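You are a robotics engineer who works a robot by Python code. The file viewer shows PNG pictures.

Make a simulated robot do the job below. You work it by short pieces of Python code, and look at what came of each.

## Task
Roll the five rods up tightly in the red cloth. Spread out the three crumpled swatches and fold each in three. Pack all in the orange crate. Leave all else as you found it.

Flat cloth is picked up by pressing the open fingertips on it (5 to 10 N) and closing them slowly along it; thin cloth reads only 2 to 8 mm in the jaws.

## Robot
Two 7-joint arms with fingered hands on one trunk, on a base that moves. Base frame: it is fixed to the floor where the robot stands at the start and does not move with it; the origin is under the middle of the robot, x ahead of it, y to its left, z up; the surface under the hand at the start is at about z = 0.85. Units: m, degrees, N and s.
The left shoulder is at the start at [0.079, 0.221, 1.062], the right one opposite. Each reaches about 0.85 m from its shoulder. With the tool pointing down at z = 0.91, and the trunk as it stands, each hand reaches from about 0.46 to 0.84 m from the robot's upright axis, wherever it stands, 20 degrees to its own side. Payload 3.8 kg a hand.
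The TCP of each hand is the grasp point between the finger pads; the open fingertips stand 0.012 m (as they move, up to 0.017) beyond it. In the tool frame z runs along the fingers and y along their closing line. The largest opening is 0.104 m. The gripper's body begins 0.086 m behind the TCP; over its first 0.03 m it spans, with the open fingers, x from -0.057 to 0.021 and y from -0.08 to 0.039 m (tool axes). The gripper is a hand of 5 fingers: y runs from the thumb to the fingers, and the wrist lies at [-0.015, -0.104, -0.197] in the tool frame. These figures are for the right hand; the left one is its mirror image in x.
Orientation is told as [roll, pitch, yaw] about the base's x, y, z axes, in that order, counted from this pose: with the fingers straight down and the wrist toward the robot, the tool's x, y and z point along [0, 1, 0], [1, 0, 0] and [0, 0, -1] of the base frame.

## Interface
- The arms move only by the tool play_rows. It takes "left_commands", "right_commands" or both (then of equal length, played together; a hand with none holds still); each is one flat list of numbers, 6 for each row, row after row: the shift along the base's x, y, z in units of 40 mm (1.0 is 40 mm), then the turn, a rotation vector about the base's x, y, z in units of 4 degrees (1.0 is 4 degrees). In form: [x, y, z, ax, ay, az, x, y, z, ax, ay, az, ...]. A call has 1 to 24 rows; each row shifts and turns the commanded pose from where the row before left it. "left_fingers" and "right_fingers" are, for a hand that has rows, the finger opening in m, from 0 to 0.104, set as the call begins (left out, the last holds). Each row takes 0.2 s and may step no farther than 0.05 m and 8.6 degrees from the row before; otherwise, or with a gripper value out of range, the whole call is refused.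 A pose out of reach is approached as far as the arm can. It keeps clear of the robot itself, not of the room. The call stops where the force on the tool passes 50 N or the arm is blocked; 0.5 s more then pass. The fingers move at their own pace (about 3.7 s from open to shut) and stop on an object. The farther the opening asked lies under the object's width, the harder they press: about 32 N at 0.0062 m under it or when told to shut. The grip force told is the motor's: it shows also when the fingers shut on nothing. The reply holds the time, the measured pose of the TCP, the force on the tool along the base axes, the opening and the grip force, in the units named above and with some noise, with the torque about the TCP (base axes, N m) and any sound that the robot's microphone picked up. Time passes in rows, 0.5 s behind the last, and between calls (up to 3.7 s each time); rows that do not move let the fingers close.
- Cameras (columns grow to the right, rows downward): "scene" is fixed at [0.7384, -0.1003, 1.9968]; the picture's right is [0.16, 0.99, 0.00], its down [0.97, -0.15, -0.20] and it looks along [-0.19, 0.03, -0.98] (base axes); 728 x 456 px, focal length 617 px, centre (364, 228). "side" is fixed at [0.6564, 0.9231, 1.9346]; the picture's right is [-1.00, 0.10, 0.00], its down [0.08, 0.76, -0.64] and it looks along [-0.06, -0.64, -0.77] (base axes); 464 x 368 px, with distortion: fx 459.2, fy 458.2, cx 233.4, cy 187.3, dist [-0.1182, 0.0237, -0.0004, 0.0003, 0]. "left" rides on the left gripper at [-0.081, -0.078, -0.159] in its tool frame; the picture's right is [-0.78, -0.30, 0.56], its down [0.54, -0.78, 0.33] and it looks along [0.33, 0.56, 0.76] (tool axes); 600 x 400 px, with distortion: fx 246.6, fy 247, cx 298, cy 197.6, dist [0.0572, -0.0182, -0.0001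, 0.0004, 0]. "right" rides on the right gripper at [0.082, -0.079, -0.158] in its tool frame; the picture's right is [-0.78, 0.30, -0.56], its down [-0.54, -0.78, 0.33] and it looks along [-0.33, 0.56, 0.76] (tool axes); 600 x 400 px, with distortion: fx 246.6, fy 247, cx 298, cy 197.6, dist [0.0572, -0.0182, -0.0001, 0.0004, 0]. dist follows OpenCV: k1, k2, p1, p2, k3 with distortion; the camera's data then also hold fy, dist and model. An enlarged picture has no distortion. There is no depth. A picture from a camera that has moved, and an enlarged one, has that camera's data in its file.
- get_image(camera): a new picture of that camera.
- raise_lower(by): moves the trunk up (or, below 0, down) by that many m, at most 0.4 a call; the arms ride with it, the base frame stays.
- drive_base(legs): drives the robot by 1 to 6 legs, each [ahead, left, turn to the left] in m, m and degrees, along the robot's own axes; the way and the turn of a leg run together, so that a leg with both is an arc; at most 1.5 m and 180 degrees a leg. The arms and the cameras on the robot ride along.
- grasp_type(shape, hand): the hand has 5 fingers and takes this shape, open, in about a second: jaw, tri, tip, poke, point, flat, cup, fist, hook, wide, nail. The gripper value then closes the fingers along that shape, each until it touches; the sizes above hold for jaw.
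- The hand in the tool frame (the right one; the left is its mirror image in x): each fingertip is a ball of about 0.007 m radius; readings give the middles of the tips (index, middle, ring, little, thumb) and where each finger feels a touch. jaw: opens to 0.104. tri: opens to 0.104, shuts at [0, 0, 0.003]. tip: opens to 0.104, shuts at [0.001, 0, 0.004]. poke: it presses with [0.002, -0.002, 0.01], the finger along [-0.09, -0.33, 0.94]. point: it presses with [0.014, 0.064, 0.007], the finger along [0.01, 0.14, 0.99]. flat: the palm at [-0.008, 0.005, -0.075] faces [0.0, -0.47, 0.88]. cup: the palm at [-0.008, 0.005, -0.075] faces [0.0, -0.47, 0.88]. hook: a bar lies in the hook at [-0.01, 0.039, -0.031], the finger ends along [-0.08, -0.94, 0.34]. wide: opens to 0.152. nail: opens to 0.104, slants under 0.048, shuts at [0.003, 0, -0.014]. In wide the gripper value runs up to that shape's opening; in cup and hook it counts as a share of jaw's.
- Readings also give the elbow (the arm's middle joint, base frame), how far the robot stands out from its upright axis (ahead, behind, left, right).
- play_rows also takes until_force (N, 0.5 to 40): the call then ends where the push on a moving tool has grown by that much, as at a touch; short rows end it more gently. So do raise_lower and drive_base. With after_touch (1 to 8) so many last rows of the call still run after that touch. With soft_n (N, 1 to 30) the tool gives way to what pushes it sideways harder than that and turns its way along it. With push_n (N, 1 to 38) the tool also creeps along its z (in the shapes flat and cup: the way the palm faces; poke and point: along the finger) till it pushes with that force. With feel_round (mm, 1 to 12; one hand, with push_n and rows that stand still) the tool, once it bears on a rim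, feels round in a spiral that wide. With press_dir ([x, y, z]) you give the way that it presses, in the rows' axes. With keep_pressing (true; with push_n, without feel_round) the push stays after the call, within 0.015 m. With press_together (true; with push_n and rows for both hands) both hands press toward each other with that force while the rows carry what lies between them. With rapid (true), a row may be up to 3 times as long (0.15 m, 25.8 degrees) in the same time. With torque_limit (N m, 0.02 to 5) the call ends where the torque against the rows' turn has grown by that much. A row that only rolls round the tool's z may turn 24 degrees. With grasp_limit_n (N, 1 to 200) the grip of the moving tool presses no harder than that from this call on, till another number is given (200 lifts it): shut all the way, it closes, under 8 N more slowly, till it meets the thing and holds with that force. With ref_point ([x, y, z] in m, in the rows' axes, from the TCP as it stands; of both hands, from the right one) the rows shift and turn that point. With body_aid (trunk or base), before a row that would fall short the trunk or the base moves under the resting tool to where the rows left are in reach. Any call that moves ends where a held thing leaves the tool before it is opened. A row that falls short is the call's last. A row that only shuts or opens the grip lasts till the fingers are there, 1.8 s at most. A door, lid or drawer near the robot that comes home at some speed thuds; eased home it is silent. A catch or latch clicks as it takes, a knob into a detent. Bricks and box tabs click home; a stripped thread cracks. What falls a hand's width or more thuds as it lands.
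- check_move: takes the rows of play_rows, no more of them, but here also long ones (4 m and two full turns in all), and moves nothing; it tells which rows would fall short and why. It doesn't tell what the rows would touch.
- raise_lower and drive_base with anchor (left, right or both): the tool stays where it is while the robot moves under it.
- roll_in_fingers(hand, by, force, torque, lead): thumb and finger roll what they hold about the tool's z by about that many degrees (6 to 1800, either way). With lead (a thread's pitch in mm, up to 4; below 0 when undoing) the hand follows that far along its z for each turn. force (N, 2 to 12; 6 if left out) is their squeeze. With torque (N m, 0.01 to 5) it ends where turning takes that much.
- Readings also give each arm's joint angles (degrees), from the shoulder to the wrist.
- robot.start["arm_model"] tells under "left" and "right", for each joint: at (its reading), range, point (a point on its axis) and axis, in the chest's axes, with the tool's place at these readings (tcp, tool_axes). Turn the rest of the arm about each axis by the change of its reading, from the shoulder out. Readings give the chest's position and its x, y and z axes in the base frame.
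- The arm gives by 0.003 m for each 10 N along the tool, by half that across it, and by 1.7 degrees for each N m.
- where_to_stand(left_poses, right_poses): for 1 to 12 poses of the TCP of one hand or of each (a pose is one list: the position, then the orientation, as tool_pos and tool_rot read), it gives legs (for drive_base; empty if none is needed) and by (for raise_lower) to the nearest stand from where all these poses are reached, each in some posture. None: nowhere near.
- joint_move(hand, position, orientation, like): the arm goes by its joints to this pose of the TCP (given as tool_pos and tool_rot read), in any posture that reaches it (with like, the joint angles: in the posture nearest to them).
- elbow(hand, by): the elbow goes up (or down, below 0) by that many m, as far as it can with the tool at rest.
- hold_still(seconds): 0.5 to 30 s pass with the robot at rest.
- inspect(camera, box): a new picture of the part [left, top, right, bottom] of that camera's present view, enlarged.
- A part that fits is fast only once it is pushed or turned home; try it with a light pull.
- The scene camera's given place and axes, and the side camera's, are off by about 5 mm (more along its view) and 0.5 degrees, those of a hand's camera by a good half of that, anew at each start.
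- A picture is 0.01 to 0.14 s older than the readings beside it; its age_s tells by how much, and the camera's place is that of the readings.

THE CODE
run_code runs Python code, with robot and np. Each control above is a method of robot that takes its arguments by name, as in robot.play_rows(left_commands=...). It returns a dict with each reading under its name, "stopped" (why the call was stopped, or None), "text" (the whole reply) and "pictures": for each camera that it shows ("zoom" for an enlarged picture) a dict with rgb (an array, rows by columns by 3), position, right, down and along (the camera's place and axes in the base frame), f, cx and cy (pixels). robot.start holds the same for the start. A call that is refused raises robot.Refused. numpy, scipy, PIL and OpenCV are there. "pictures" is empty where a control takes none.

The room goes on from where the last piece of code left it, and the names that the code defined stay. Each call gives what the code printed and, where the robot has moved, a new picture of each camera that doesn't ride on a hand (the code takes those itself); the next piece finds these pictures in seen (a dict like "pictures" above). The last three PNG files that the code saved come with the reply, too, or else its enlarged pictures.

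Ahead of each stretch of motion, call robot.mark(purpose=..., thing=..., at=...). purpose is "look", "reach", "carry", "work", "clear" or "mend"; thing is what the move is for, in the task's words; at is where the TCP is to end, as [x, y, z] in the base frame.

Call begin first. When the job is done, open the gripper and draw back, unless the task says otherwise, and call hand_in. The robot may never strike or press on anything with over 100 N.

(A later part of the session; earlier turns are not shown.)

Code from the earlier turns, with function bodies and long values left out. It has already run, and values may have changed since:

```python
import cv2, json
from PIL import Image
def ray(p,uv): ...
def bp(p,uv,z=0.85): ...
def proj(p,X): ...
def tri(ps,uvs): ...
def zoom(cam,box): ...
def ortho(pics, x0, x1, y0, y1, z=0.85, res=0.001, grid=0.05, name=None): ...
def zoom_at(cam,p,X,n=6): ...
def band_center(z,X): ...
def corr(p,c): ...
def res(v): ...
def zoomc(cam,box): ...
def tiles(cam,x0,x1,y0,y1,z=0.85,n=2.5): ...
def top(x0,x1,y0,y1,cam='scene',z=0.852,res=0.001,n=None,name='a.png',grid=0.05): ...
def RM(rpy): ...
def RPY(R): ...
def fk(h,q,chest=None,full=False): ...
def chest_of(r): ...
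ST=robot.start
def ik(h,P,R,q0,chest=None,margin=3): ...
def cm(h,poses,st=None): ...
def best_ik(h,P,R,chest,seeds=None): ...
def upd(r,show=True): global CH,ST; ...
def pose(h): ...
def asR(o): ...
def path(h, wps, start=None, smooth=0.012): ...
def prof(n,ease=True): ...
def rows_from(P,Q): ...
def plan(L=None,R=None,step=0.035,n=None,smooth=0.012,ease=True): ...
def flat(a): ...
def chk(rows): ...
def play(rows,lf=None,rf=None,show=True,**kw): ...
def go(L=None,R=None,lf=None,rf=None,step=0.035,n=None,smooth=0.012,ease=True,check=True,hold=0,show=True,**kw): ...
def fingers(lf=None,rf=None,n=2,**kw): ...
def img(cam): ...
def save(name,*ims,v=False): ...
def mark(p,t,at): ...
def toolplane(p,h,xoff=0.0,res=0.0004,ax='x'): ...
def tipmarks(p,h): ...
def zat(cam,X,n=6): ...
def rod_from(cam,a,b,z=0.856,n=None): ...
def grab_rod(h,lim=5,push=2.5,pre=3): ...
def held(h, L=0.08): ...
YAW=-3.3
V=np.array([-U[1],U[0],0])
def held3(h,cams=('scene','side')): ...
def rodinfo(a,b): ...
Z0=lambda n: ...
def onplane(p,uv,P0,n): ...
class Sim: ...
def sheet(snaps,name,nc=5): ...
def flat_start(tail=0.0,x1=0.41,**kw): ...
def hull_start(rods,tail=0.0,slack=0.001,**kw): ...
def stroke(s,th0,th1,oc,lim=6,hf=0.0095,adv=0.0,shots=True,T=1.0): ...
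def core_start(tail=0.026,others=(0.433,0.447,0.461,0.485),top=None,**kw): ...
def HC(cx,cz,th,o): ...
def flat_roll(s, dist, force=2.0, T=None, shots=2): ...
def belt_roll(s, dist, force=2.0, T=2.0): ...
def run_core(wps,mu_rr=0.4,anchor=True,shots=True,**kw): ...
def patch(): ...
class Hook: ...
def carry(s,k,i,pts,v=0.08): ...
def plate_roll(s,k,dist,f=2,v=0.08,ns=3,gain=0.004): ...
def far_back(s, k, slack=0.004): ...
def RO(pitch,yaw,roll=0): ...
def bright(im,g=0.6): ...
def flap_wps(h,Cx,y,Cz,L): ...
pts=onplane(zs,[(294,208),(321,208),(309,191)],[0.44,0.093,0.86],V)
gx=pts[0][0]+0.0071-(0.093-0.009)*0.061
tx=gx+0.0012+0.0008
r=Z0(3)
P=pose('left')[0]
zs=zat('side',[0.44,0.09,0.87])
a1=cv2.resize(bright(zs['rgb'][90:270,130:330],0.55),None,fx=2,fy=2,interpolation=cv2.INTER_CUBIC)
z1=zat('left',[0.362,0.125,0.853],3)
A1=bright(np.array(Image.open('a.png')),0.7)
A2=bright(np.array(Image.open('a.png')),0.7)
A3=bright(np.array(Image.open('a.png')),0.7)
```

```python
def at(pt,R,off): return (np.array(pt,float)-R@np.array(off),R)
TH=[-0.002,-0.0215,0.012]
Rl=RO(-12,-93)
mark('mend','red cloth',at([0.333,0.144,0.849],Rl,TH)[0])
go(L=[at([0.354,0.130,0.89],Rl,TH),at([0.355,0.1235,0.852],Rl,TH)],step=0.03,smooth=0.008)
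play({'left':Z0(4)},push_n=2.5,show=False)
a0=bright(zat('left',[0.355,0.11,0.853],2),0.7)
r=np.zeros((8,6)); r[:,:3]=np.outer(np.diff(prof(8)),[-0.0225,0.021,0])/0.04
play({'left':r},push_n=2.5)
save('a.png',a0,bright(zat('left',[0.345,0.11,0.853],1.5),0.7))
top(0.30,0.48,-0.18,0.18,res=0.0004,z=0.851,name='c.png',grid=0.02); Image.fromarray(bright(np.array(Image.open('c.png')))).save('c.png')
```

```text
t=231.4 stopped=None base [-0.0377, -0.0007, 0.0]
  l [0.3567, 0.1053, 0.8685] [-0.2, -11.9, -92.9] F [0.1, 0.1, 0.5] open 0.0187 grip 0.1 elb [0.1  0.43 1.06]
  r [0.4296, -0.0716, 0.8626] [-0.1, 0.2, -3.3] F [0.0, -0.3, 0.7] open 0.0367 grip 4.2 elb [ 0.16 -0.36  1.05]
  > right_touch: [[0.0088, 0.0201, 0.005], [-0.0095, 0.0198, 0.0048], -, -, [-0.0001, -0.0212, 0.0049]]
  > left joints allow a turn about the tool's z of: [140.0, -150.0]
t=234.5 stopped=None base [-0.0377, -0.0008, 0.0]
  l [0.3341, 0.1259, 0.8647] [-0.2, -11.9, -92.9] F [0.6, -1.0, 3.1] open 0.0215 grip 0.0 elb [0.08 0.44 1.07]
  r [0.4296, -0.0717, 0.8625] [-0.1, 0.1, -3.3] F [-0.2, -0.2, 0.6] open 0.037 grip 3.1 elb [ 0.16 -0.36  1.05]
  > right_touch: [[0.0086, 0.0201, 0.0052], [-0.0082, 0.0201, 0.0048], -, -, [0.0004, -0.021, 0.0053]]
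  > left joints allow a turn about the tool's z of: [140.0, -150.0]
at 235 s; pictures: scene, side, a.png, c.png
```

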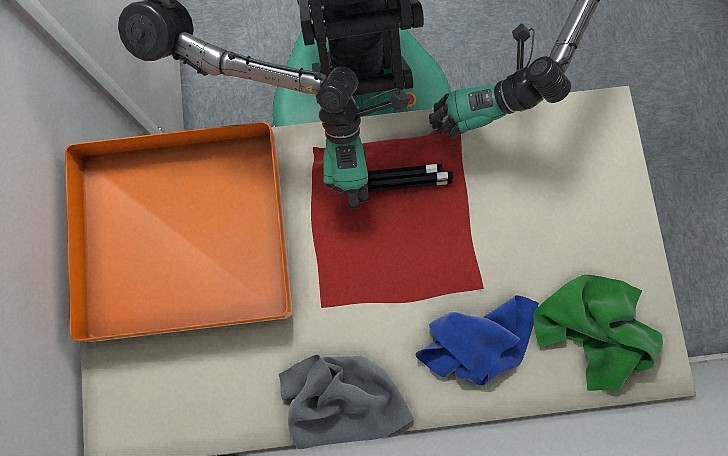

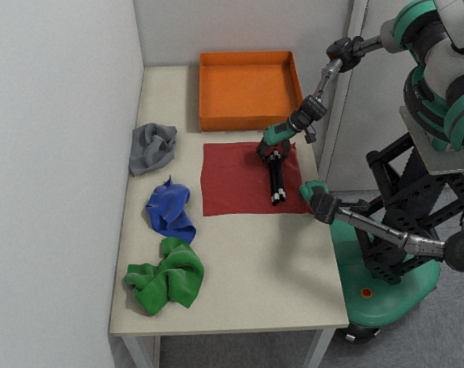

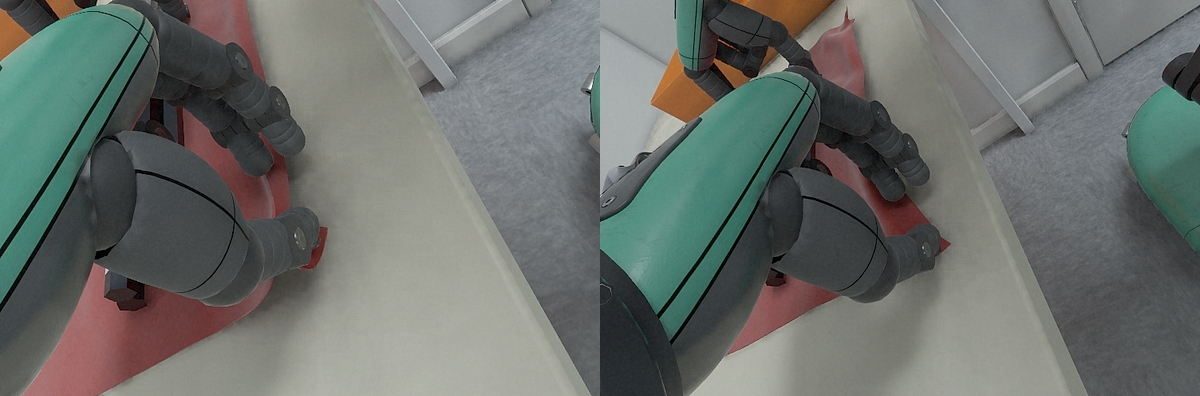

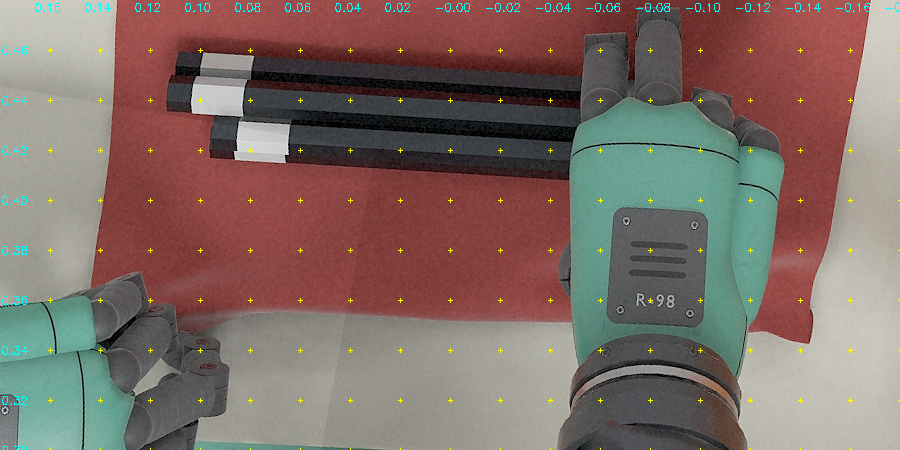

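```python
import inspect as _ins
print(pose('left'), pose('right'))
a=top(0.28,0.70,-0.22,0.20,name='t0.png')
```

```text
(array([0.3341, 0.1259, 0.8647]), array([[ 0.9987, -0.0495, -0.0139],
       [-0.0513, -0.9773, -0.2058],
       [-0.0034,  0.2062, -0.9785]])) (array([ 0.4296, -0.0717,  0.8625]), array([[ 0.0576,  0.9983, -0.0018],
       [ 0.9983, -0.0576, -0.0016],
       [-0.0017, -0.0017, -1.    ]]))
at 235 s; pictures: t0.png
```

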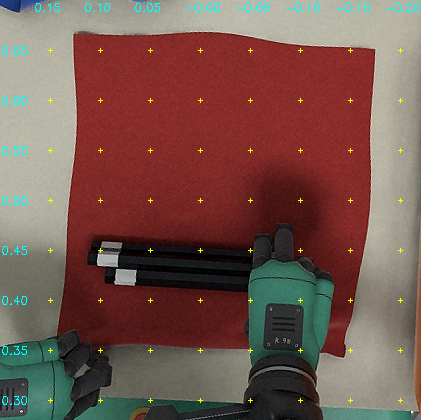

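```python
a=top(0.30,0.48,-0.20,0.18,res=0.0004,name='t0.png',grid=0.02)
b=top(0.30,0.48,-0.20,0.18,cam='side',res=0.0004,name='t1.png',grid=0.02)
pl=img('left'); pr=img('right')
save('h.png',bright(pl['rgb'],1.5),bright(pr['rgb'],1.5))
print(ST['text'])
```

```text
clock: 234.5
left_tool_pos: [0.3341, 0.1259, 0.8647]
left_tool_rot: [-0.2, -11.9, -92.9]
left_force: [0.6, -1.0, 3.1]
left_torque: [0.09, 0.02, -0.03]
left_opening: 0.0215
left_grasp_force: 0.0
left_shape: tri
left_fingertips: [[-0.0077, 0.0174, 0.0041], [0.0085, 0.0167, 0.004], [0.0251, -0.007, -0.0555], [0.0368, -0.0079, -0.0624], [0.0003, -0.0182, 0.0022]]
left_joint angles: [27.7, 53.7, -43.3, 105.0, 99.6, -62.9, -68.5]
left_elbow: [0.0811, 0.444, 1.072]
right_tool_pos: [0.4296, -0.0717, 0.8625]
right_tool_rot: [-0.1, 0.1, -3.3]
right_force: [-0.2, -0.2, 0.6]
right_torque: [0.03, -0.03, 0.0]
right_opening: 0.037
right_grasp_force: 3.1
right_shape: tri
right_fingertips: [[0.0093, 0.0249, 0.0042], [-0.0075, 0.0254, 0.004], [-0.0246, -0.0064, -0.0624], [-0.0358, -0.0066, -0.0672], [0.0005, -0.0268, 0.0029]]
right_touch: [[0.0086, 0.0201, 0.0052], [-0.0082, 0.0201, 0.0048], -, -, [0.0004, -0.021, 0.0053]]
right_joint angles: [43.1, 34.4, -64.5, 109.3, 16.2, -81.1, 67.8]
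right_elbow: [0.1581, -0.3641, 1.047]
left joints allow a turn about the tool's z of: [140.0, -150.0]
trunk travel left (down, up): [-0.309, 0.147]
robot x, y, heading: [-0.0377, -0.0008, 0.0]
stands out: [0.53, 0.35, 0.52, 0.44]
chest position: [-0.0559, -0.0003, 1.2374]
chest axes: [[0.9983, 0.0014, -0.0588], [-0.0014, 1.0, 0.0001], [0.0588, 0.0, 0.9983]]
at 235 s; pictures: t0.png, t1.png, h.png
```

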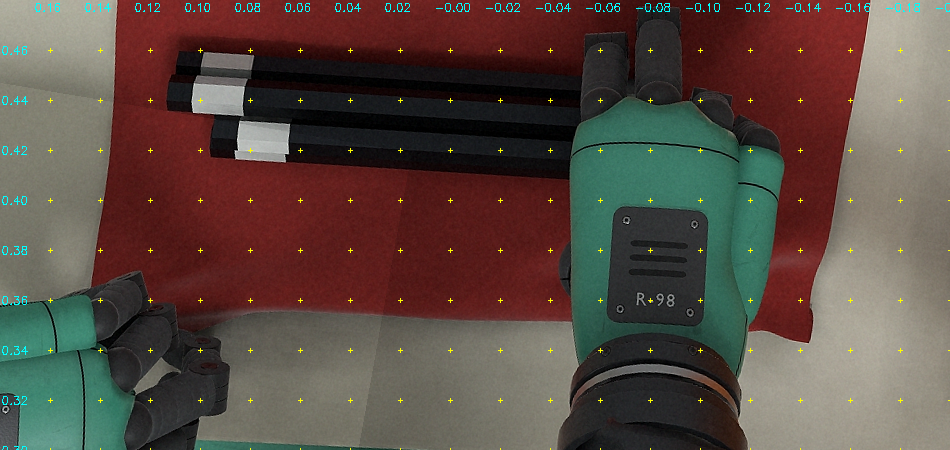

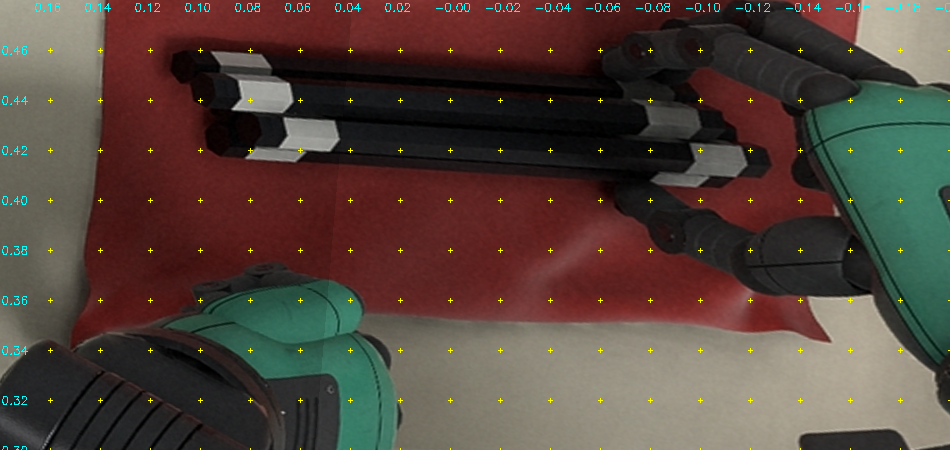

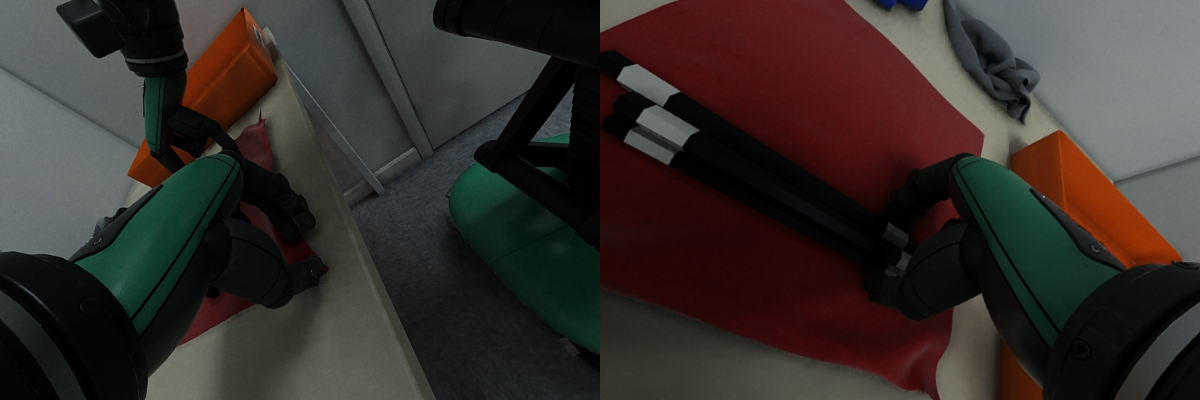

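```python
z1=zat('right',[0.35,-0.135,0.855],n=4)
z2=zat('left',[0.35,-0.12,0.855],n=5)
z3=zat('side',[0.35,-0.13,0.855],n=8)
z4=zat('scene',[0.35,-0.13,0.855],n=10)
save('h.png',bright(z1['rgb'],1.8),bright(z2['rgb'],1.8))
save('h2.png',bright(z3['rgb'],1.5),bright(z4['rgb'],1.5))
print(z1['rgb'].shape,z3['rgb'].shape)
```

```text
(396, 600, 3) (374, 464, 3)
at 235 s; pictures: h.png, h2.png
```

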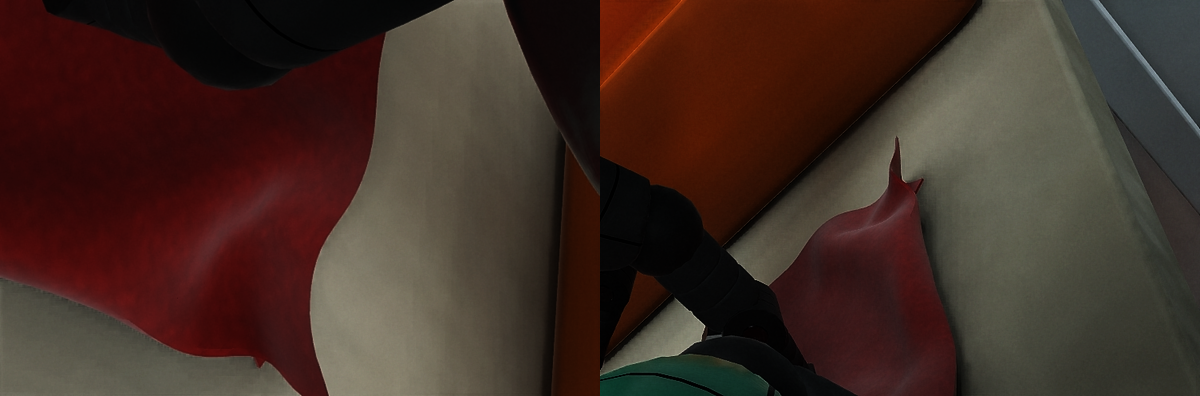

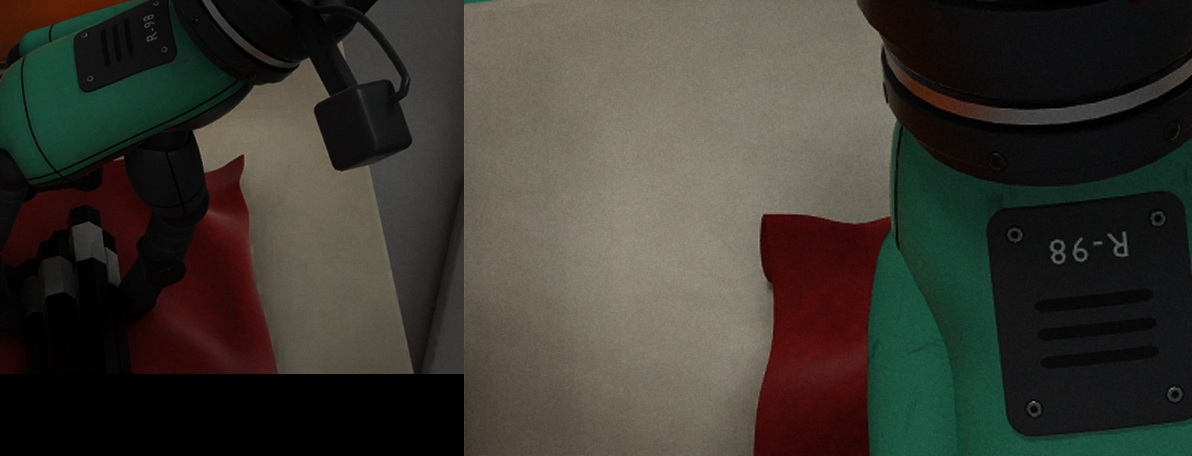

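```python
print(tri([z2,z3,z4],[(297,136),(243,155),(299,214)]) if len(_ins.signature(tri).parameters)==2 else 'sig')
```

```text
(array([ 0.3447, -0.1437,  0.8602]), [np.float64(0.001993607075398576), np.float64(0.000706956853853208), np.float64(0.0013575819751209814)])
at 235 s; pictures: none, as the robot has not moved
```

```python
z2=zat('left',[0.34,0.12,0.85],n=3)
o=ortho([z2],0.30,0.42,0.04,0.18,0.850,0.0002,0.01,'t0.png')
save('h.png',bright(z2['rgb'],2.0))
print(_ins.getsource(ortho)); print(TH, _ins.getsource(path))
```

```text
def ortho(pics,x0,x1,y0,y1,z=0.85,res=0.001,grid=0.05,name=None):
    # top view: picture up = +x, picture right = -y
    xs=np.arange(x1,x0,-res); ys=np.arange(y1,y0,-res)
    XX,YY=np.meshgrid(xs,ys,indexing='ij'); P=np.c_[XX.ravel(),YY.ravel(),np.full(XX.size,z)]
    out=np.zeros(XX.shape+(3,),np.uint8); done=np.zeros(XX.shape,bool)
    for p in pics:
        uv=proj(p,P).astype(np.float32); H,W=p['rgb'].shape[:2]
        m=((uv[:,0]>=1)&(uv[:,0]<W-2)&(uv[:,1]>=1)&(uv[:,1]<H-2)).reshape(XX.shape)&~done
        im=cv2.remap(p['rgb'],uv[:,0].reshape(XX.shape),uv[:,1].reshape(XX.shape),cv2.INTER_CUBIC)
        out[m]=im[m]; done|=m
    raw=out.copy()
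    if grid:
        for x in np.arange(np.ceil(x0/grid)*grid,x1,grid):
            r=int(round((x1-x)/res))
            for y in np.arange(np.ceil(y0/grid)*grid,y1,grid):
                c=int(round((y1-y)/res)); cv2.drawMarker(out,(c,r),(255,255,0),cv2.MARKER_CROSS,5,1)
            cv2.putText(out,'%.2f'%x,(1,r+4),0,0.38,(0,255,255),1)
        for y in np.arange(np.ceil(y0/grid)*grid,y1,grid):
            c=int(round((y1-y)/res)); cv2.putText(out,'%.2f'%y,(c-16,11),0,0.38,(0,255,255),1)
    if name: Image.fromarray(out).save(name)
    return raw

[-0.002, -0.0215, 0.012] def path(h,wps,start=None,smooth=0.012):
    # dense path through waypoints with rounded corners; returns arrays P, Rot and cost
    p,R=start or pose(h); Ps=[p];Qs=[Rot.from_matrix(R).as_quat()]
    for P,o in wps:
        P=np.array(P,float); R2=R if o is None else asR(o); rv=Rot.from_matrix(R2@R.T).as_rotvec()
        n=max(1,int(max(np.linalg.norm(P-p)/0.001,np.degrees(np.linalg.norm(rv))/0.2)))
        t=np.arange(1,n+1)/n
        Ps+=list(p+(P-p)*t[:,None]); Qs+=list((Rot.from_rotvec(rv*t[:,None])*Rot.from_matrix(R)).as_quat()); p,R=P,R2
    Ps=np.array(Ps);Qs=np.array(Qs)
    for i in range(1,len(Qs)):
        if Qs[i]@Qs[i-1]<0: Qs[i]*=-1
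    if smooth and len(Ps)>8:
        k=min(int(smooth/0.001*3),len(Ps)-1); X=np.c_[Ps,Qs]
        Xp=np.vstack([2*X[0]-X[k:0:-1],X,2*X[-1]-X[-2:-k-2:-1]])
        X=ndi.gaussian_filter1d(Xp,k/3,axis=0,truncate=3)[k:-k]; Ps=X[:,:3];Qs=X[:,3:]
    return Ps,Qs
at 235 s; pictures: t0.png, h.png
```

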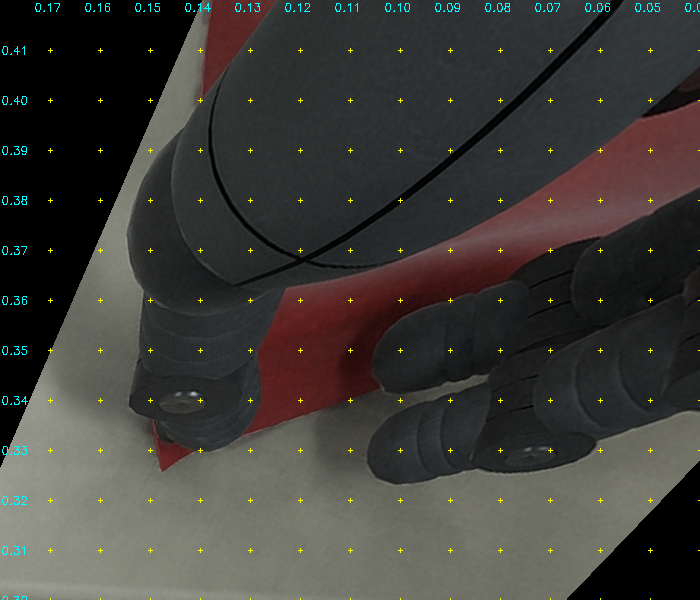

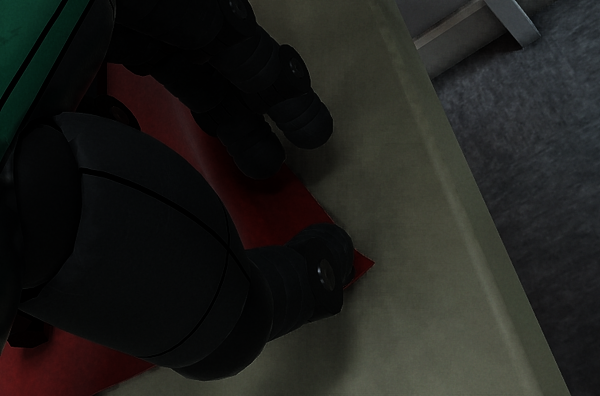

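```python
PL,RL=pose('left'); PR,RR=pose('right')
thumb=PL+RL@np.array([0.0003,-0.0182,0.0022])
RL2=RO(2.5,-62)
PL2=thumb-RL2@np.array([0.0003,-0.0182,0.0022]); print(thumb,PL2)
tgtR=np.array([0.346,-0.135,0.868])
mark('reach','near corners of the red cloth',[0.346,-0.135,0.861])
fingers(rf=0.05,n=2,show=False)
r=go(R=[(PR+[0,0,0.042],None),(PR+[-0.03,-0.03,0.045],None)],n=5,ease=False,smooth=0.008,show=False)
r=go(L=[(PL2+[0,0,0.0005],RL2)],R=[(tgtR+[0,0,0.02],RO(0,YAW)),(tgtR,None)],rf=0.024,n=8,smooth=0.008)
z1=zat('right',[0.345,-0.135,0.855],n=3); z2=zat('left',[0.345,0.125,0.85],n=3)
save('h.png',bright(z2['rgb'],2.0),bright(z1['rgb'],2.0))
a=top(0.30,0.48,-0.20,0.18,cam='side',res=0.0004,name='t1.png',grid=0.02)
```

```text
[0.3353 0.1432 0.8588] [0.3436 0.1269 0.8602]
t=239.7 stopped=None base [-0.0377, -0.0007, 0.0]
  l [0.3432, 0.1259, 0.8609] [-0.2, 2.0, -62.1] F [-1.0, -0.9, 5.3] open 0.0187 grip 0.1 elb [0.08 0.45 1.08]
  r [0.3458, -0.135, 0.8677] [0.1, 0.1, -3.3] F [-0.4, -0.3, 0.0] open 0.0256 grip 0.0 elb [ 0.09 -0.44  1.07]
  > left_touch: [[-0.0102, 0.0174, 0.0112], -, -, -, -]
  > left joints allow a turn about the tool's z of: [180.0, -110.0]
  > right joints allow a turn about the tool's z of: [40.0, -240.0]
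at 240 s; pictures: scene, side, h.png, t1.png
```

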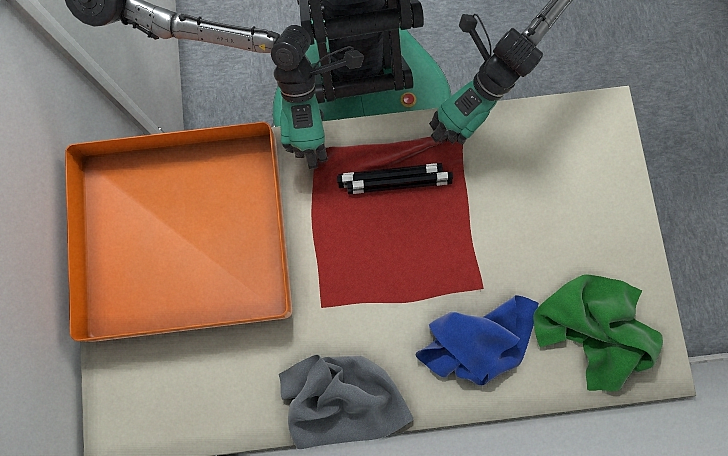

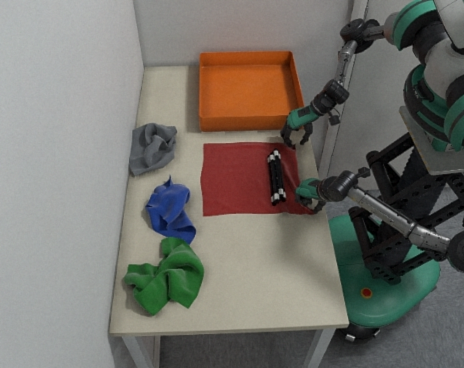

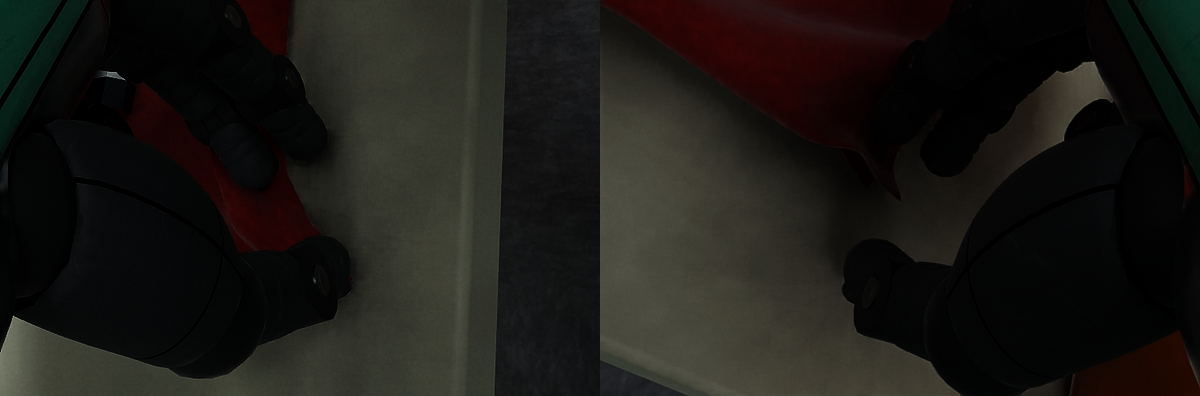

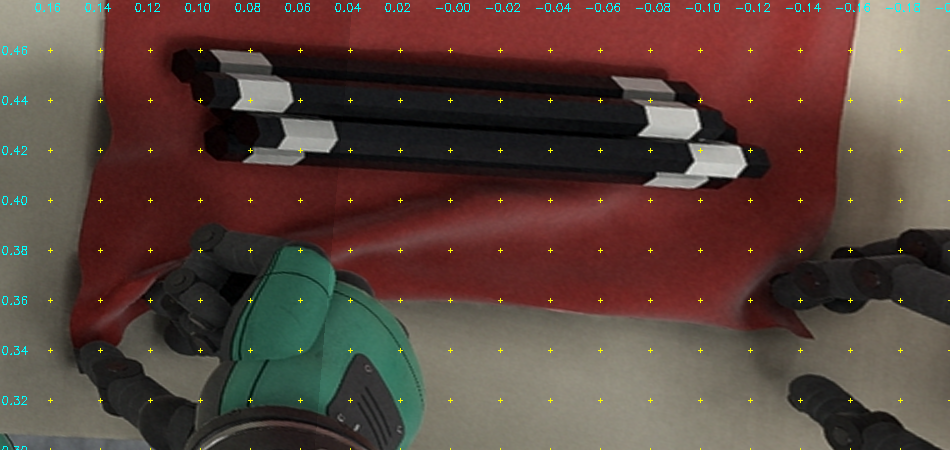

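```python
mark('reach','near corners of the red cloth',[0.346,-0.131,0.860])
rows={'left':np.zeros((4,6)),'right':np.zeros((4,6))}
rows['right'][:2,1]=0.002/0.04; rows['right'][:2,2]=-0.003/0.04
r=play(rows,push_n=5.5,show=False)
r=fingers(0.0,0.0,n=9,push_n=5.5,grasp_limit_n=8)
z1=zat('right',[0.345,-0.135,0.855],n=3); z2=zat('left',[0.345,0.125,0.85],n=3)
save('h.png',bright(z2['rgb'],2.5),bright(z1['rgb'],2.5))
a=top(0.30,0.48,-0.20,0.18,cam='side',res=0.0004,name='t1.png',grid=0.02)
```

```text
t=244.5 stopped=None base [-0.0377, -0.0007, 0.0]
  l [0.3433, 0.1266, 0.8609] [0.0, 2.2, -62.0] F [0.1, 0.0, 4.5] open 0.0 grip 7.7 elb [0.08 0.45 1.08]
  r [0.3459, -0.1299, 0.8614] [0.3, -0.1, -3.2] F [-0.4, -0.3, 6.7] open 0.0 grip 8.5 elb [ 0.09 -0.43  1.07]
  > left_mean force: [0.03, -0.12, 5.21]
  > right_mean force: [-0.48, -0.34, 5.2]
  > right_touch: [-, -, -, -, [-0.0014, -0.0068, 0.0097]]
  > left joints allow a turn about the tool's z of: [180.0, -110.0]
  > right joints allow a turn about the tool's z of: [50.0, -240.0]
at 245 s; pictures: scene, side, h.png, t1.png
```

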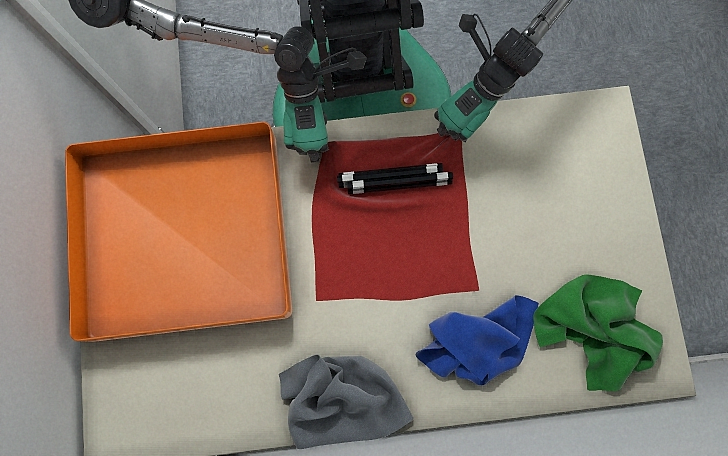

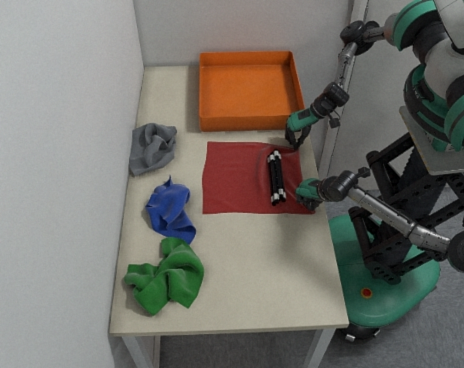

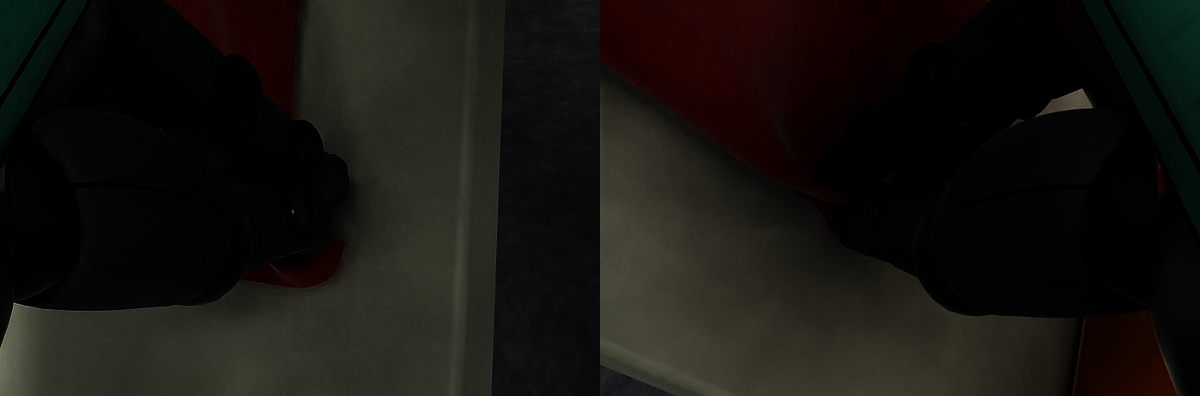

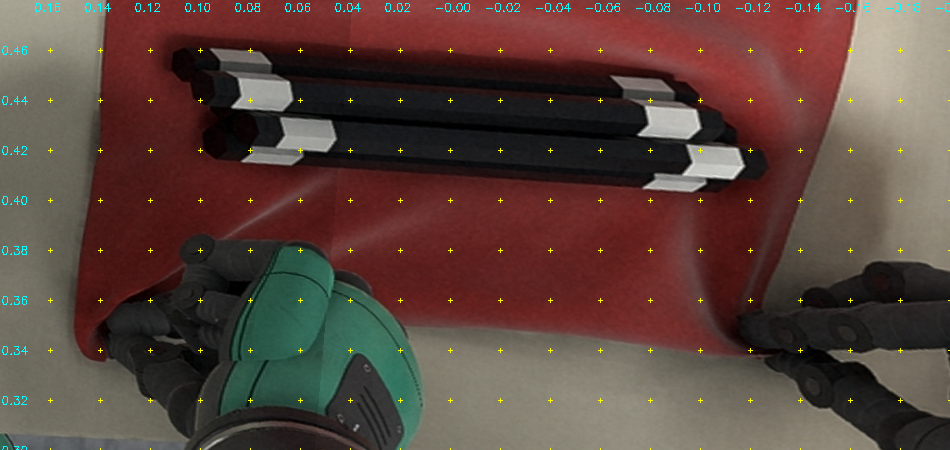

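```python
PL,RL=pose('left'); PR,RR=pose('right')
mark('work','near edge of the red cloth',PR+[0.008,0,0.025])
r=go(L=[(PL+[0.008,0.002,0.027],None)],R=[(PR+[0.008,-0.004,0.027],None)],n=4,ease=False)
z1=zat('right',[0.355,-0.12,0.865],n=2); z2=zat('left',[0.355,0.11,0.865],n=2)
save('h.png',bright(z2['rgb'],2.5),bright(z1['rgb'],2.5))
a=top(0.30,0.48,-0.20,0.18,cam='side',res=0.0004,name='t1.png',grid=0.02)
a=top(0.28,0.70,-0.22,0.20,res=0.0006,name='t0.png')
```

```text
t=245.8 stopped=None base [-0.0377, -0.0007, 0.0]
  l [0.3518, 0.1285, 0.8859] [-0.1, 2.3, -62.0] F [0.1, 0.3, 0.1] open 0.0 grip 6.1 elb [0.08 0.45 1.08]
  r [0.3543, -0.1344, 0.8851] [0.1, 0.0, -3.3] F [0.1, -0.5, -0.2] open 0.0 grip 7.7 elb [ 0.1  -0.44  1.07]
  > left joints allow a turn about the tool's z of: [180.0, -100.0]
  > right joints allow a turn about the tool's z of: [40.0, -240.0]
at 252 s; pictures: scene, side, h.png, t1.png, t0.png
```

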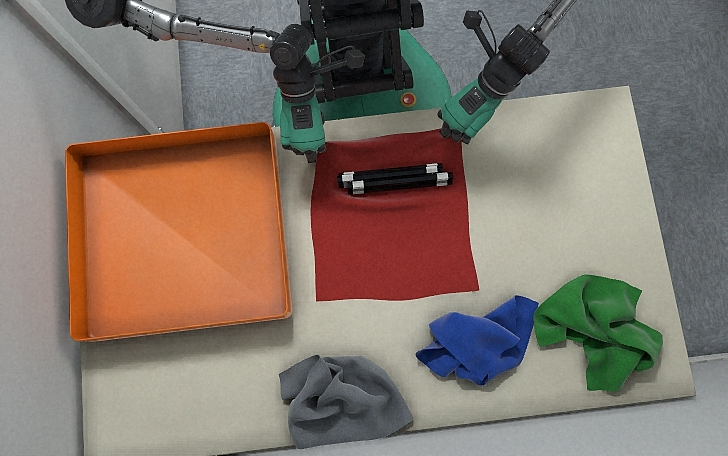

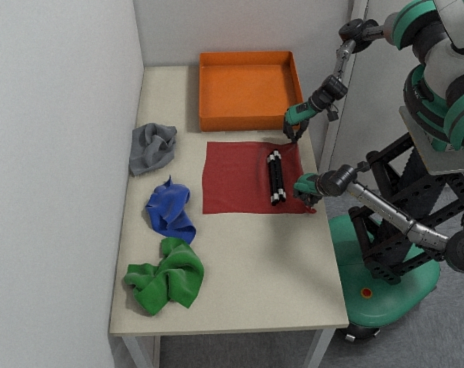

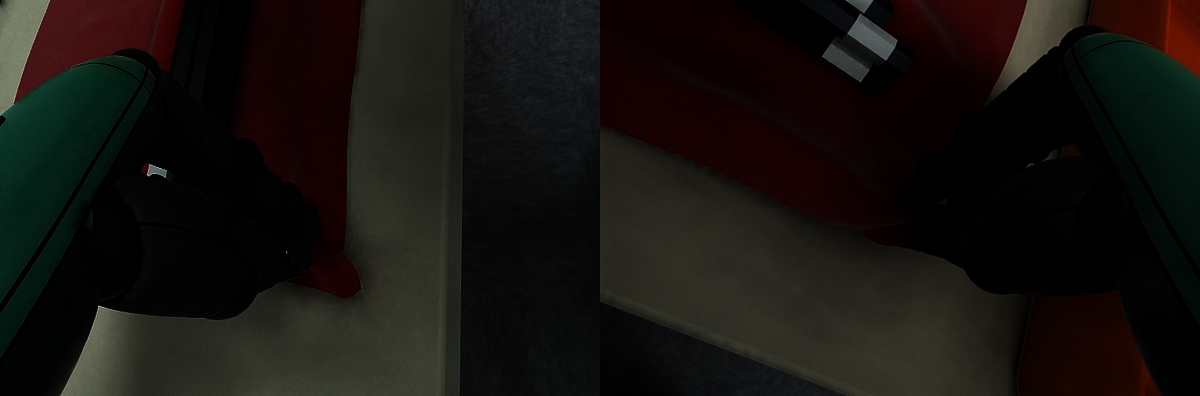

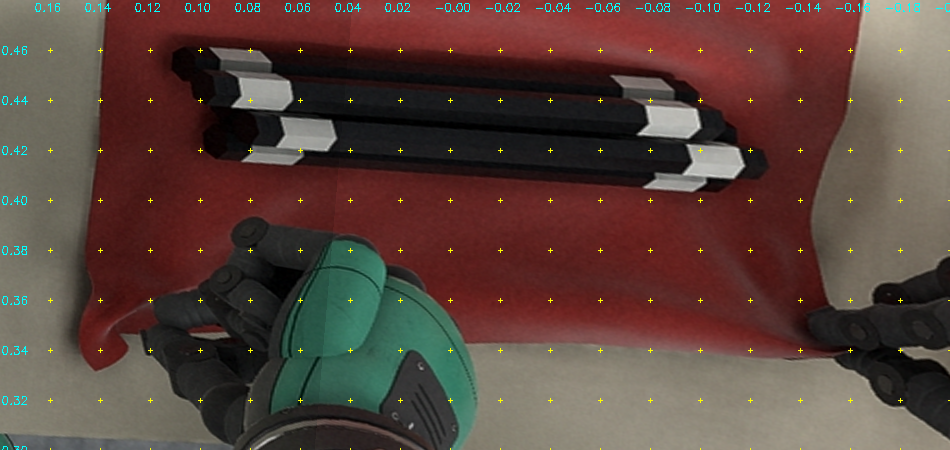

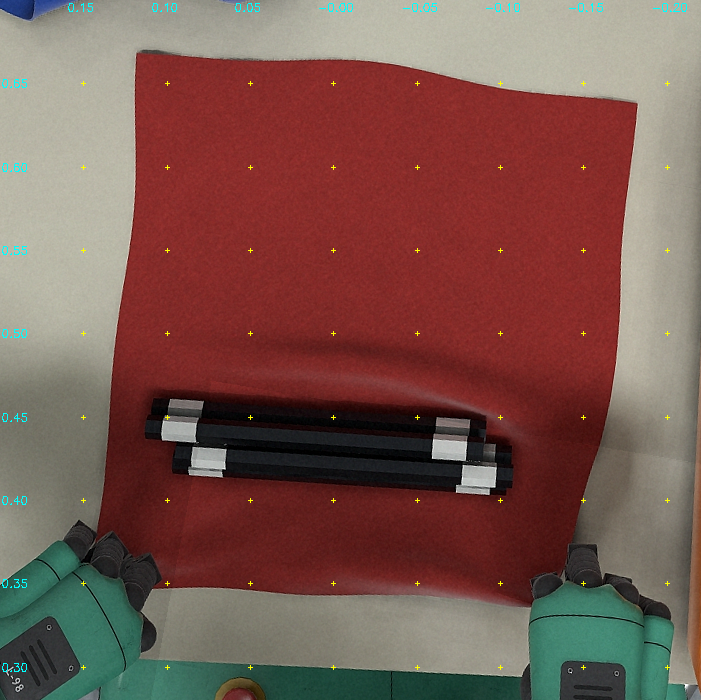

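```python
z2=zat('left',[0.345,0.13,0.85],n=4); z3=zat('side',[0.345,0.125,0.855],n=12)
save('h.png',bright(z2['rgb'],2.5),bright(z3['rgb'],1.5))
o=ortho([z2],0.30,0.42,0.04,0.18,0.851,0.0002,0.01,'t0.png')
z1=zat('right',[0.35,0.05,0.85],n=3)
save('h2.png',bright(z1['rgb'],2.5),bright(zat('right',[0.35,-0.09,0.865],n=3)['rgb'],2.5))
```

```text
at 257 s; pictures: h.png, t0.png, h2.png
```

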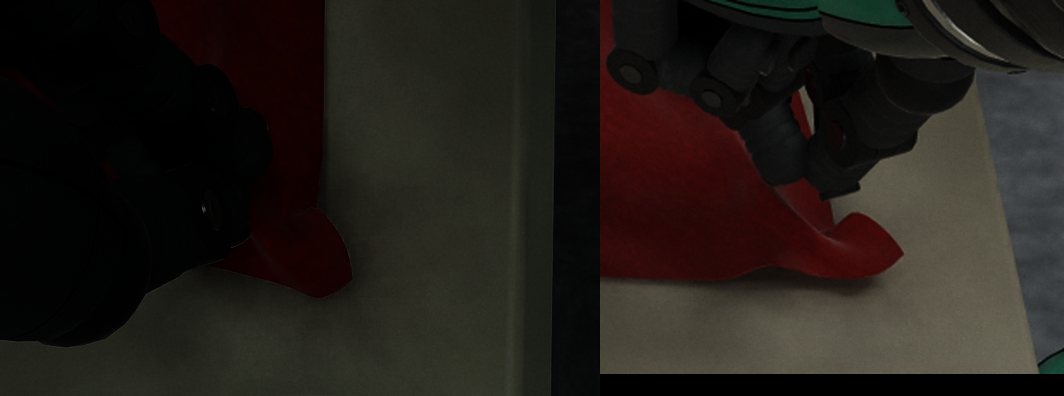

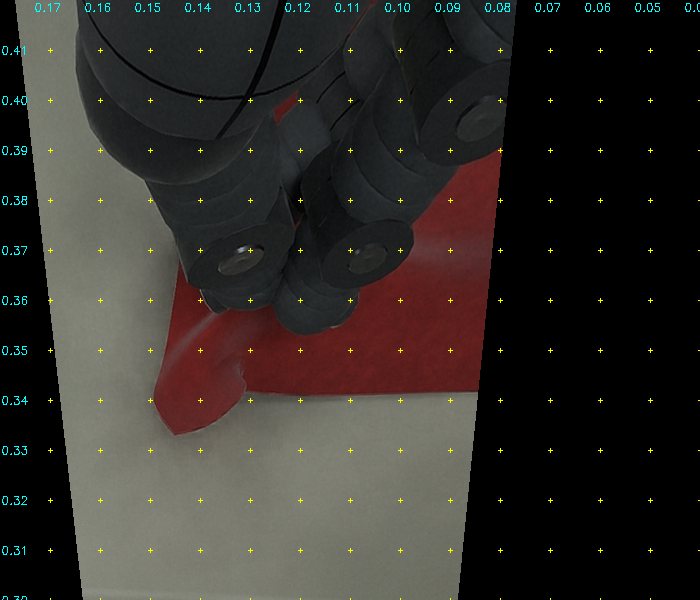

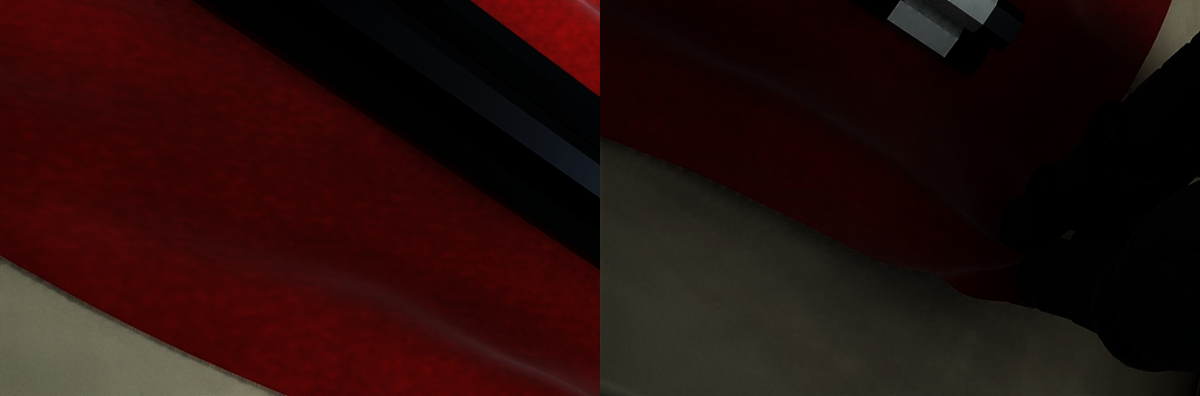

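```python
print(tri([z2,z3],[(320,205),(233,226)]))
print(tri([z2,z3],[(352,279),(303,254)]))
print(tri([z2,z3],[(320,297),(255,278)]))
print(tri([z2,z3],[(252,242),(185,190)]))
PL,RL=pose('left')
for t in ST['left_fingertips']: 
    X=PL+RL@np.array(t); print(X, proj(z3,X), proj(z2,X))
zz=zat('side',[0.35,0.12,0.865],n=20); save('h.png',bright(zz['rgb'],1.7))
```

```text
(array([0.3444, 0.1289, 0.8454]), [np.float64(0.0012195828084251832), np.float64(0.0012195828084250791)])
(array([0.332 , 0.1449, 0.8546]), [np.float64(0.0007225194447759852), np.float64(0.0007225194447759408)])
(array([0.3427, 0.1479, 0.8486]), [np.float64(0.0019282960746351775), np.float64(0.0019282960746352816)])
(array([0.3561, 0.1346, 0.8619]), [np.float64(0.006623643369950394), np.float64(0.006623643369950463)])
[0.3445 0.1226 0.8819] [[251.9661 117.5632]] [[236.1714 143.2351]]
[0.3603 0.1321 0.8813] [[194.5665 154.3762]] [[166.0503 192.0296]]
[0.373  0.1428 0.9501] [[188.7739  10.4207]] [[-163.6281  199.4995]]
[0.3827 0.1491 0.9551] [[154.9877  20.5009]] [[-241.3059  236.8197]]
[0.3481 0.1339 0.8817] [[246.237  156.0588]] [[216.7179 201.8788]]
at 259 s; pictures: h.png
```

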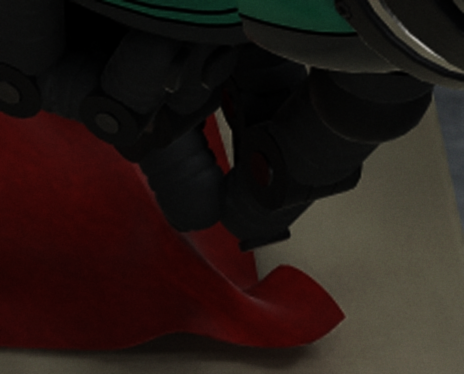

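```python
PL,RL=pose('left')
T=np.array([0.356,0.122,0.8625]); R2=RO(1.2,-90)
mark('mend','near left corner of the red cloth',T)
r=go(L=[(T+[0,0,0.018],R2),(T,None)],lf=0.024,n=7,smooth=0.005,show=False)
r=play({'left':np.zeros((4,6))},push_n=8)
z2=zat('left',[0.35,0.125,0.85],n=3); save('h.png',bright(z2['rgb'],2.5),bright(zat('side',[0.35,0.12,0.865],n=14)['rgb'],1.7))
rows={'left':np.zeros((9,6))}; rows['left'][:5,1]=-0.001/0.04
```

```text
t=262.4 stopped=None base [-0.0377, -0.0007, 0.0]
  l [0.3562, 0.1212, 0.8608] [-0.1, 0.9, -89.9] F [0.1, 0.1, 8.6] open 0.0241 grip 0.2 elb [0.11 0.43 1.07]
  r [0.3538, -0.1345, 0.8849] [0.1, 0.0, -3.3] F [0.2, -0.7, -0.4] open 0.0 grip 8.0 elb [ 0.1  -0.44  1.07]
  > left_mean force: [0.25, -0.22, 6.58]
  > right_mean force: [0.25, -0.59, -0.38]
  > left joints allow a turn about the tool's z of: [150.0, -170.0]
at 262 s; pictures: scene, side, h.png
```

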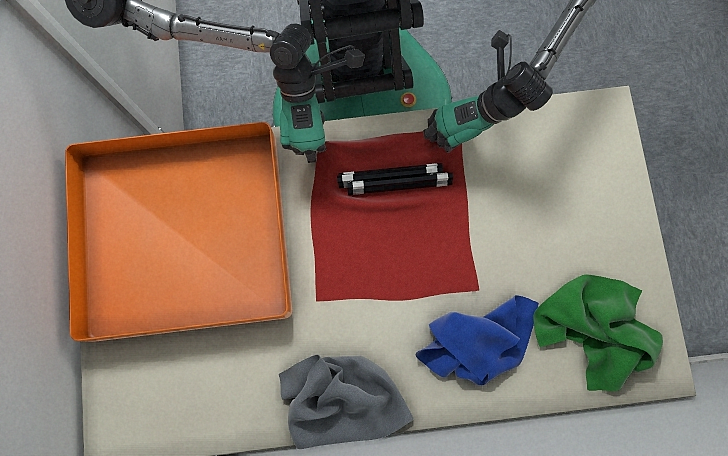

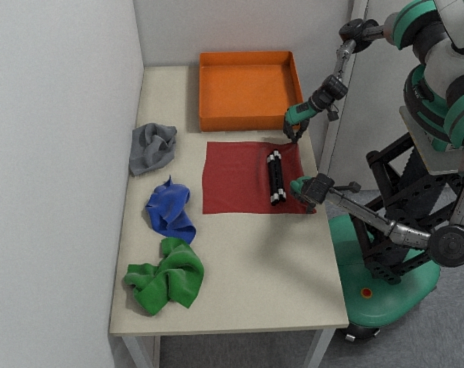

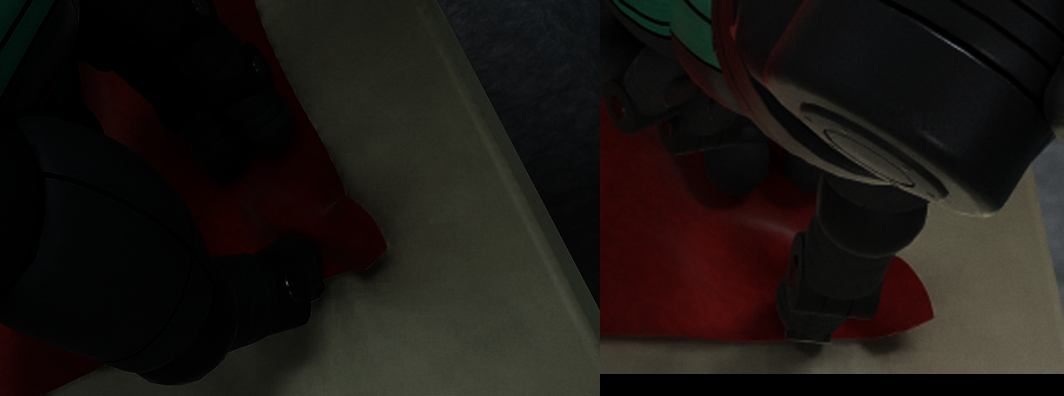

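```python
r=play(rows,lf=0.0,push_n=7,grasp_limit_n=8,show=False)
zA=zat('left',[0.35,0.12,0.85],n=3); zB=zat('side',[0.35,0.115,0.865],n=14)
PL,RL=pose('left')
mark('work','near edge of the red cloth',PL+[0.008,0.002,0.025])
r=go(L=[(PL+[0.008,0.003,0.026],None)],n=3,ease=False)
z2=zat('left',[0.355,0.115,0.865],n=3); save('h.png',bright(zA['rgb'],2.5),bright(zB['rgb'],1.7))
save('h2.png',bright(z2['rgb'],2.5),bright(zat('side',[0.35,0.11,0.87],n=12)['rgb'],1.7))
a=top(0.30,0.48,-0.20,0.18,cam='side',res=0.0004,name='t1.png',grid=0.02)
```

```text
t=266.9 stopped=None base [-0.0377, -0.0008, 0.0]
  l [0.3642, 0.1206, 0.8834] [0.0, 1.4, -90.4] F [0.1, 0.2, 0.1] open 0.0 grip 2.9 elb [0.12 0.42 1.07]
  r [0.3544, -0.1344, 0.8848] [0.1, 0.1, -3.3] F [0.0, -0.4, -0.2] open 0.0 grip 8.4 elb [ 0.1  -0.44  1.07]
  > left joints allow a turn about the tool's z of: [150.0, -130.0]
at 267 s; pictures: scene, side, h.png, h2.png, t1.png
```

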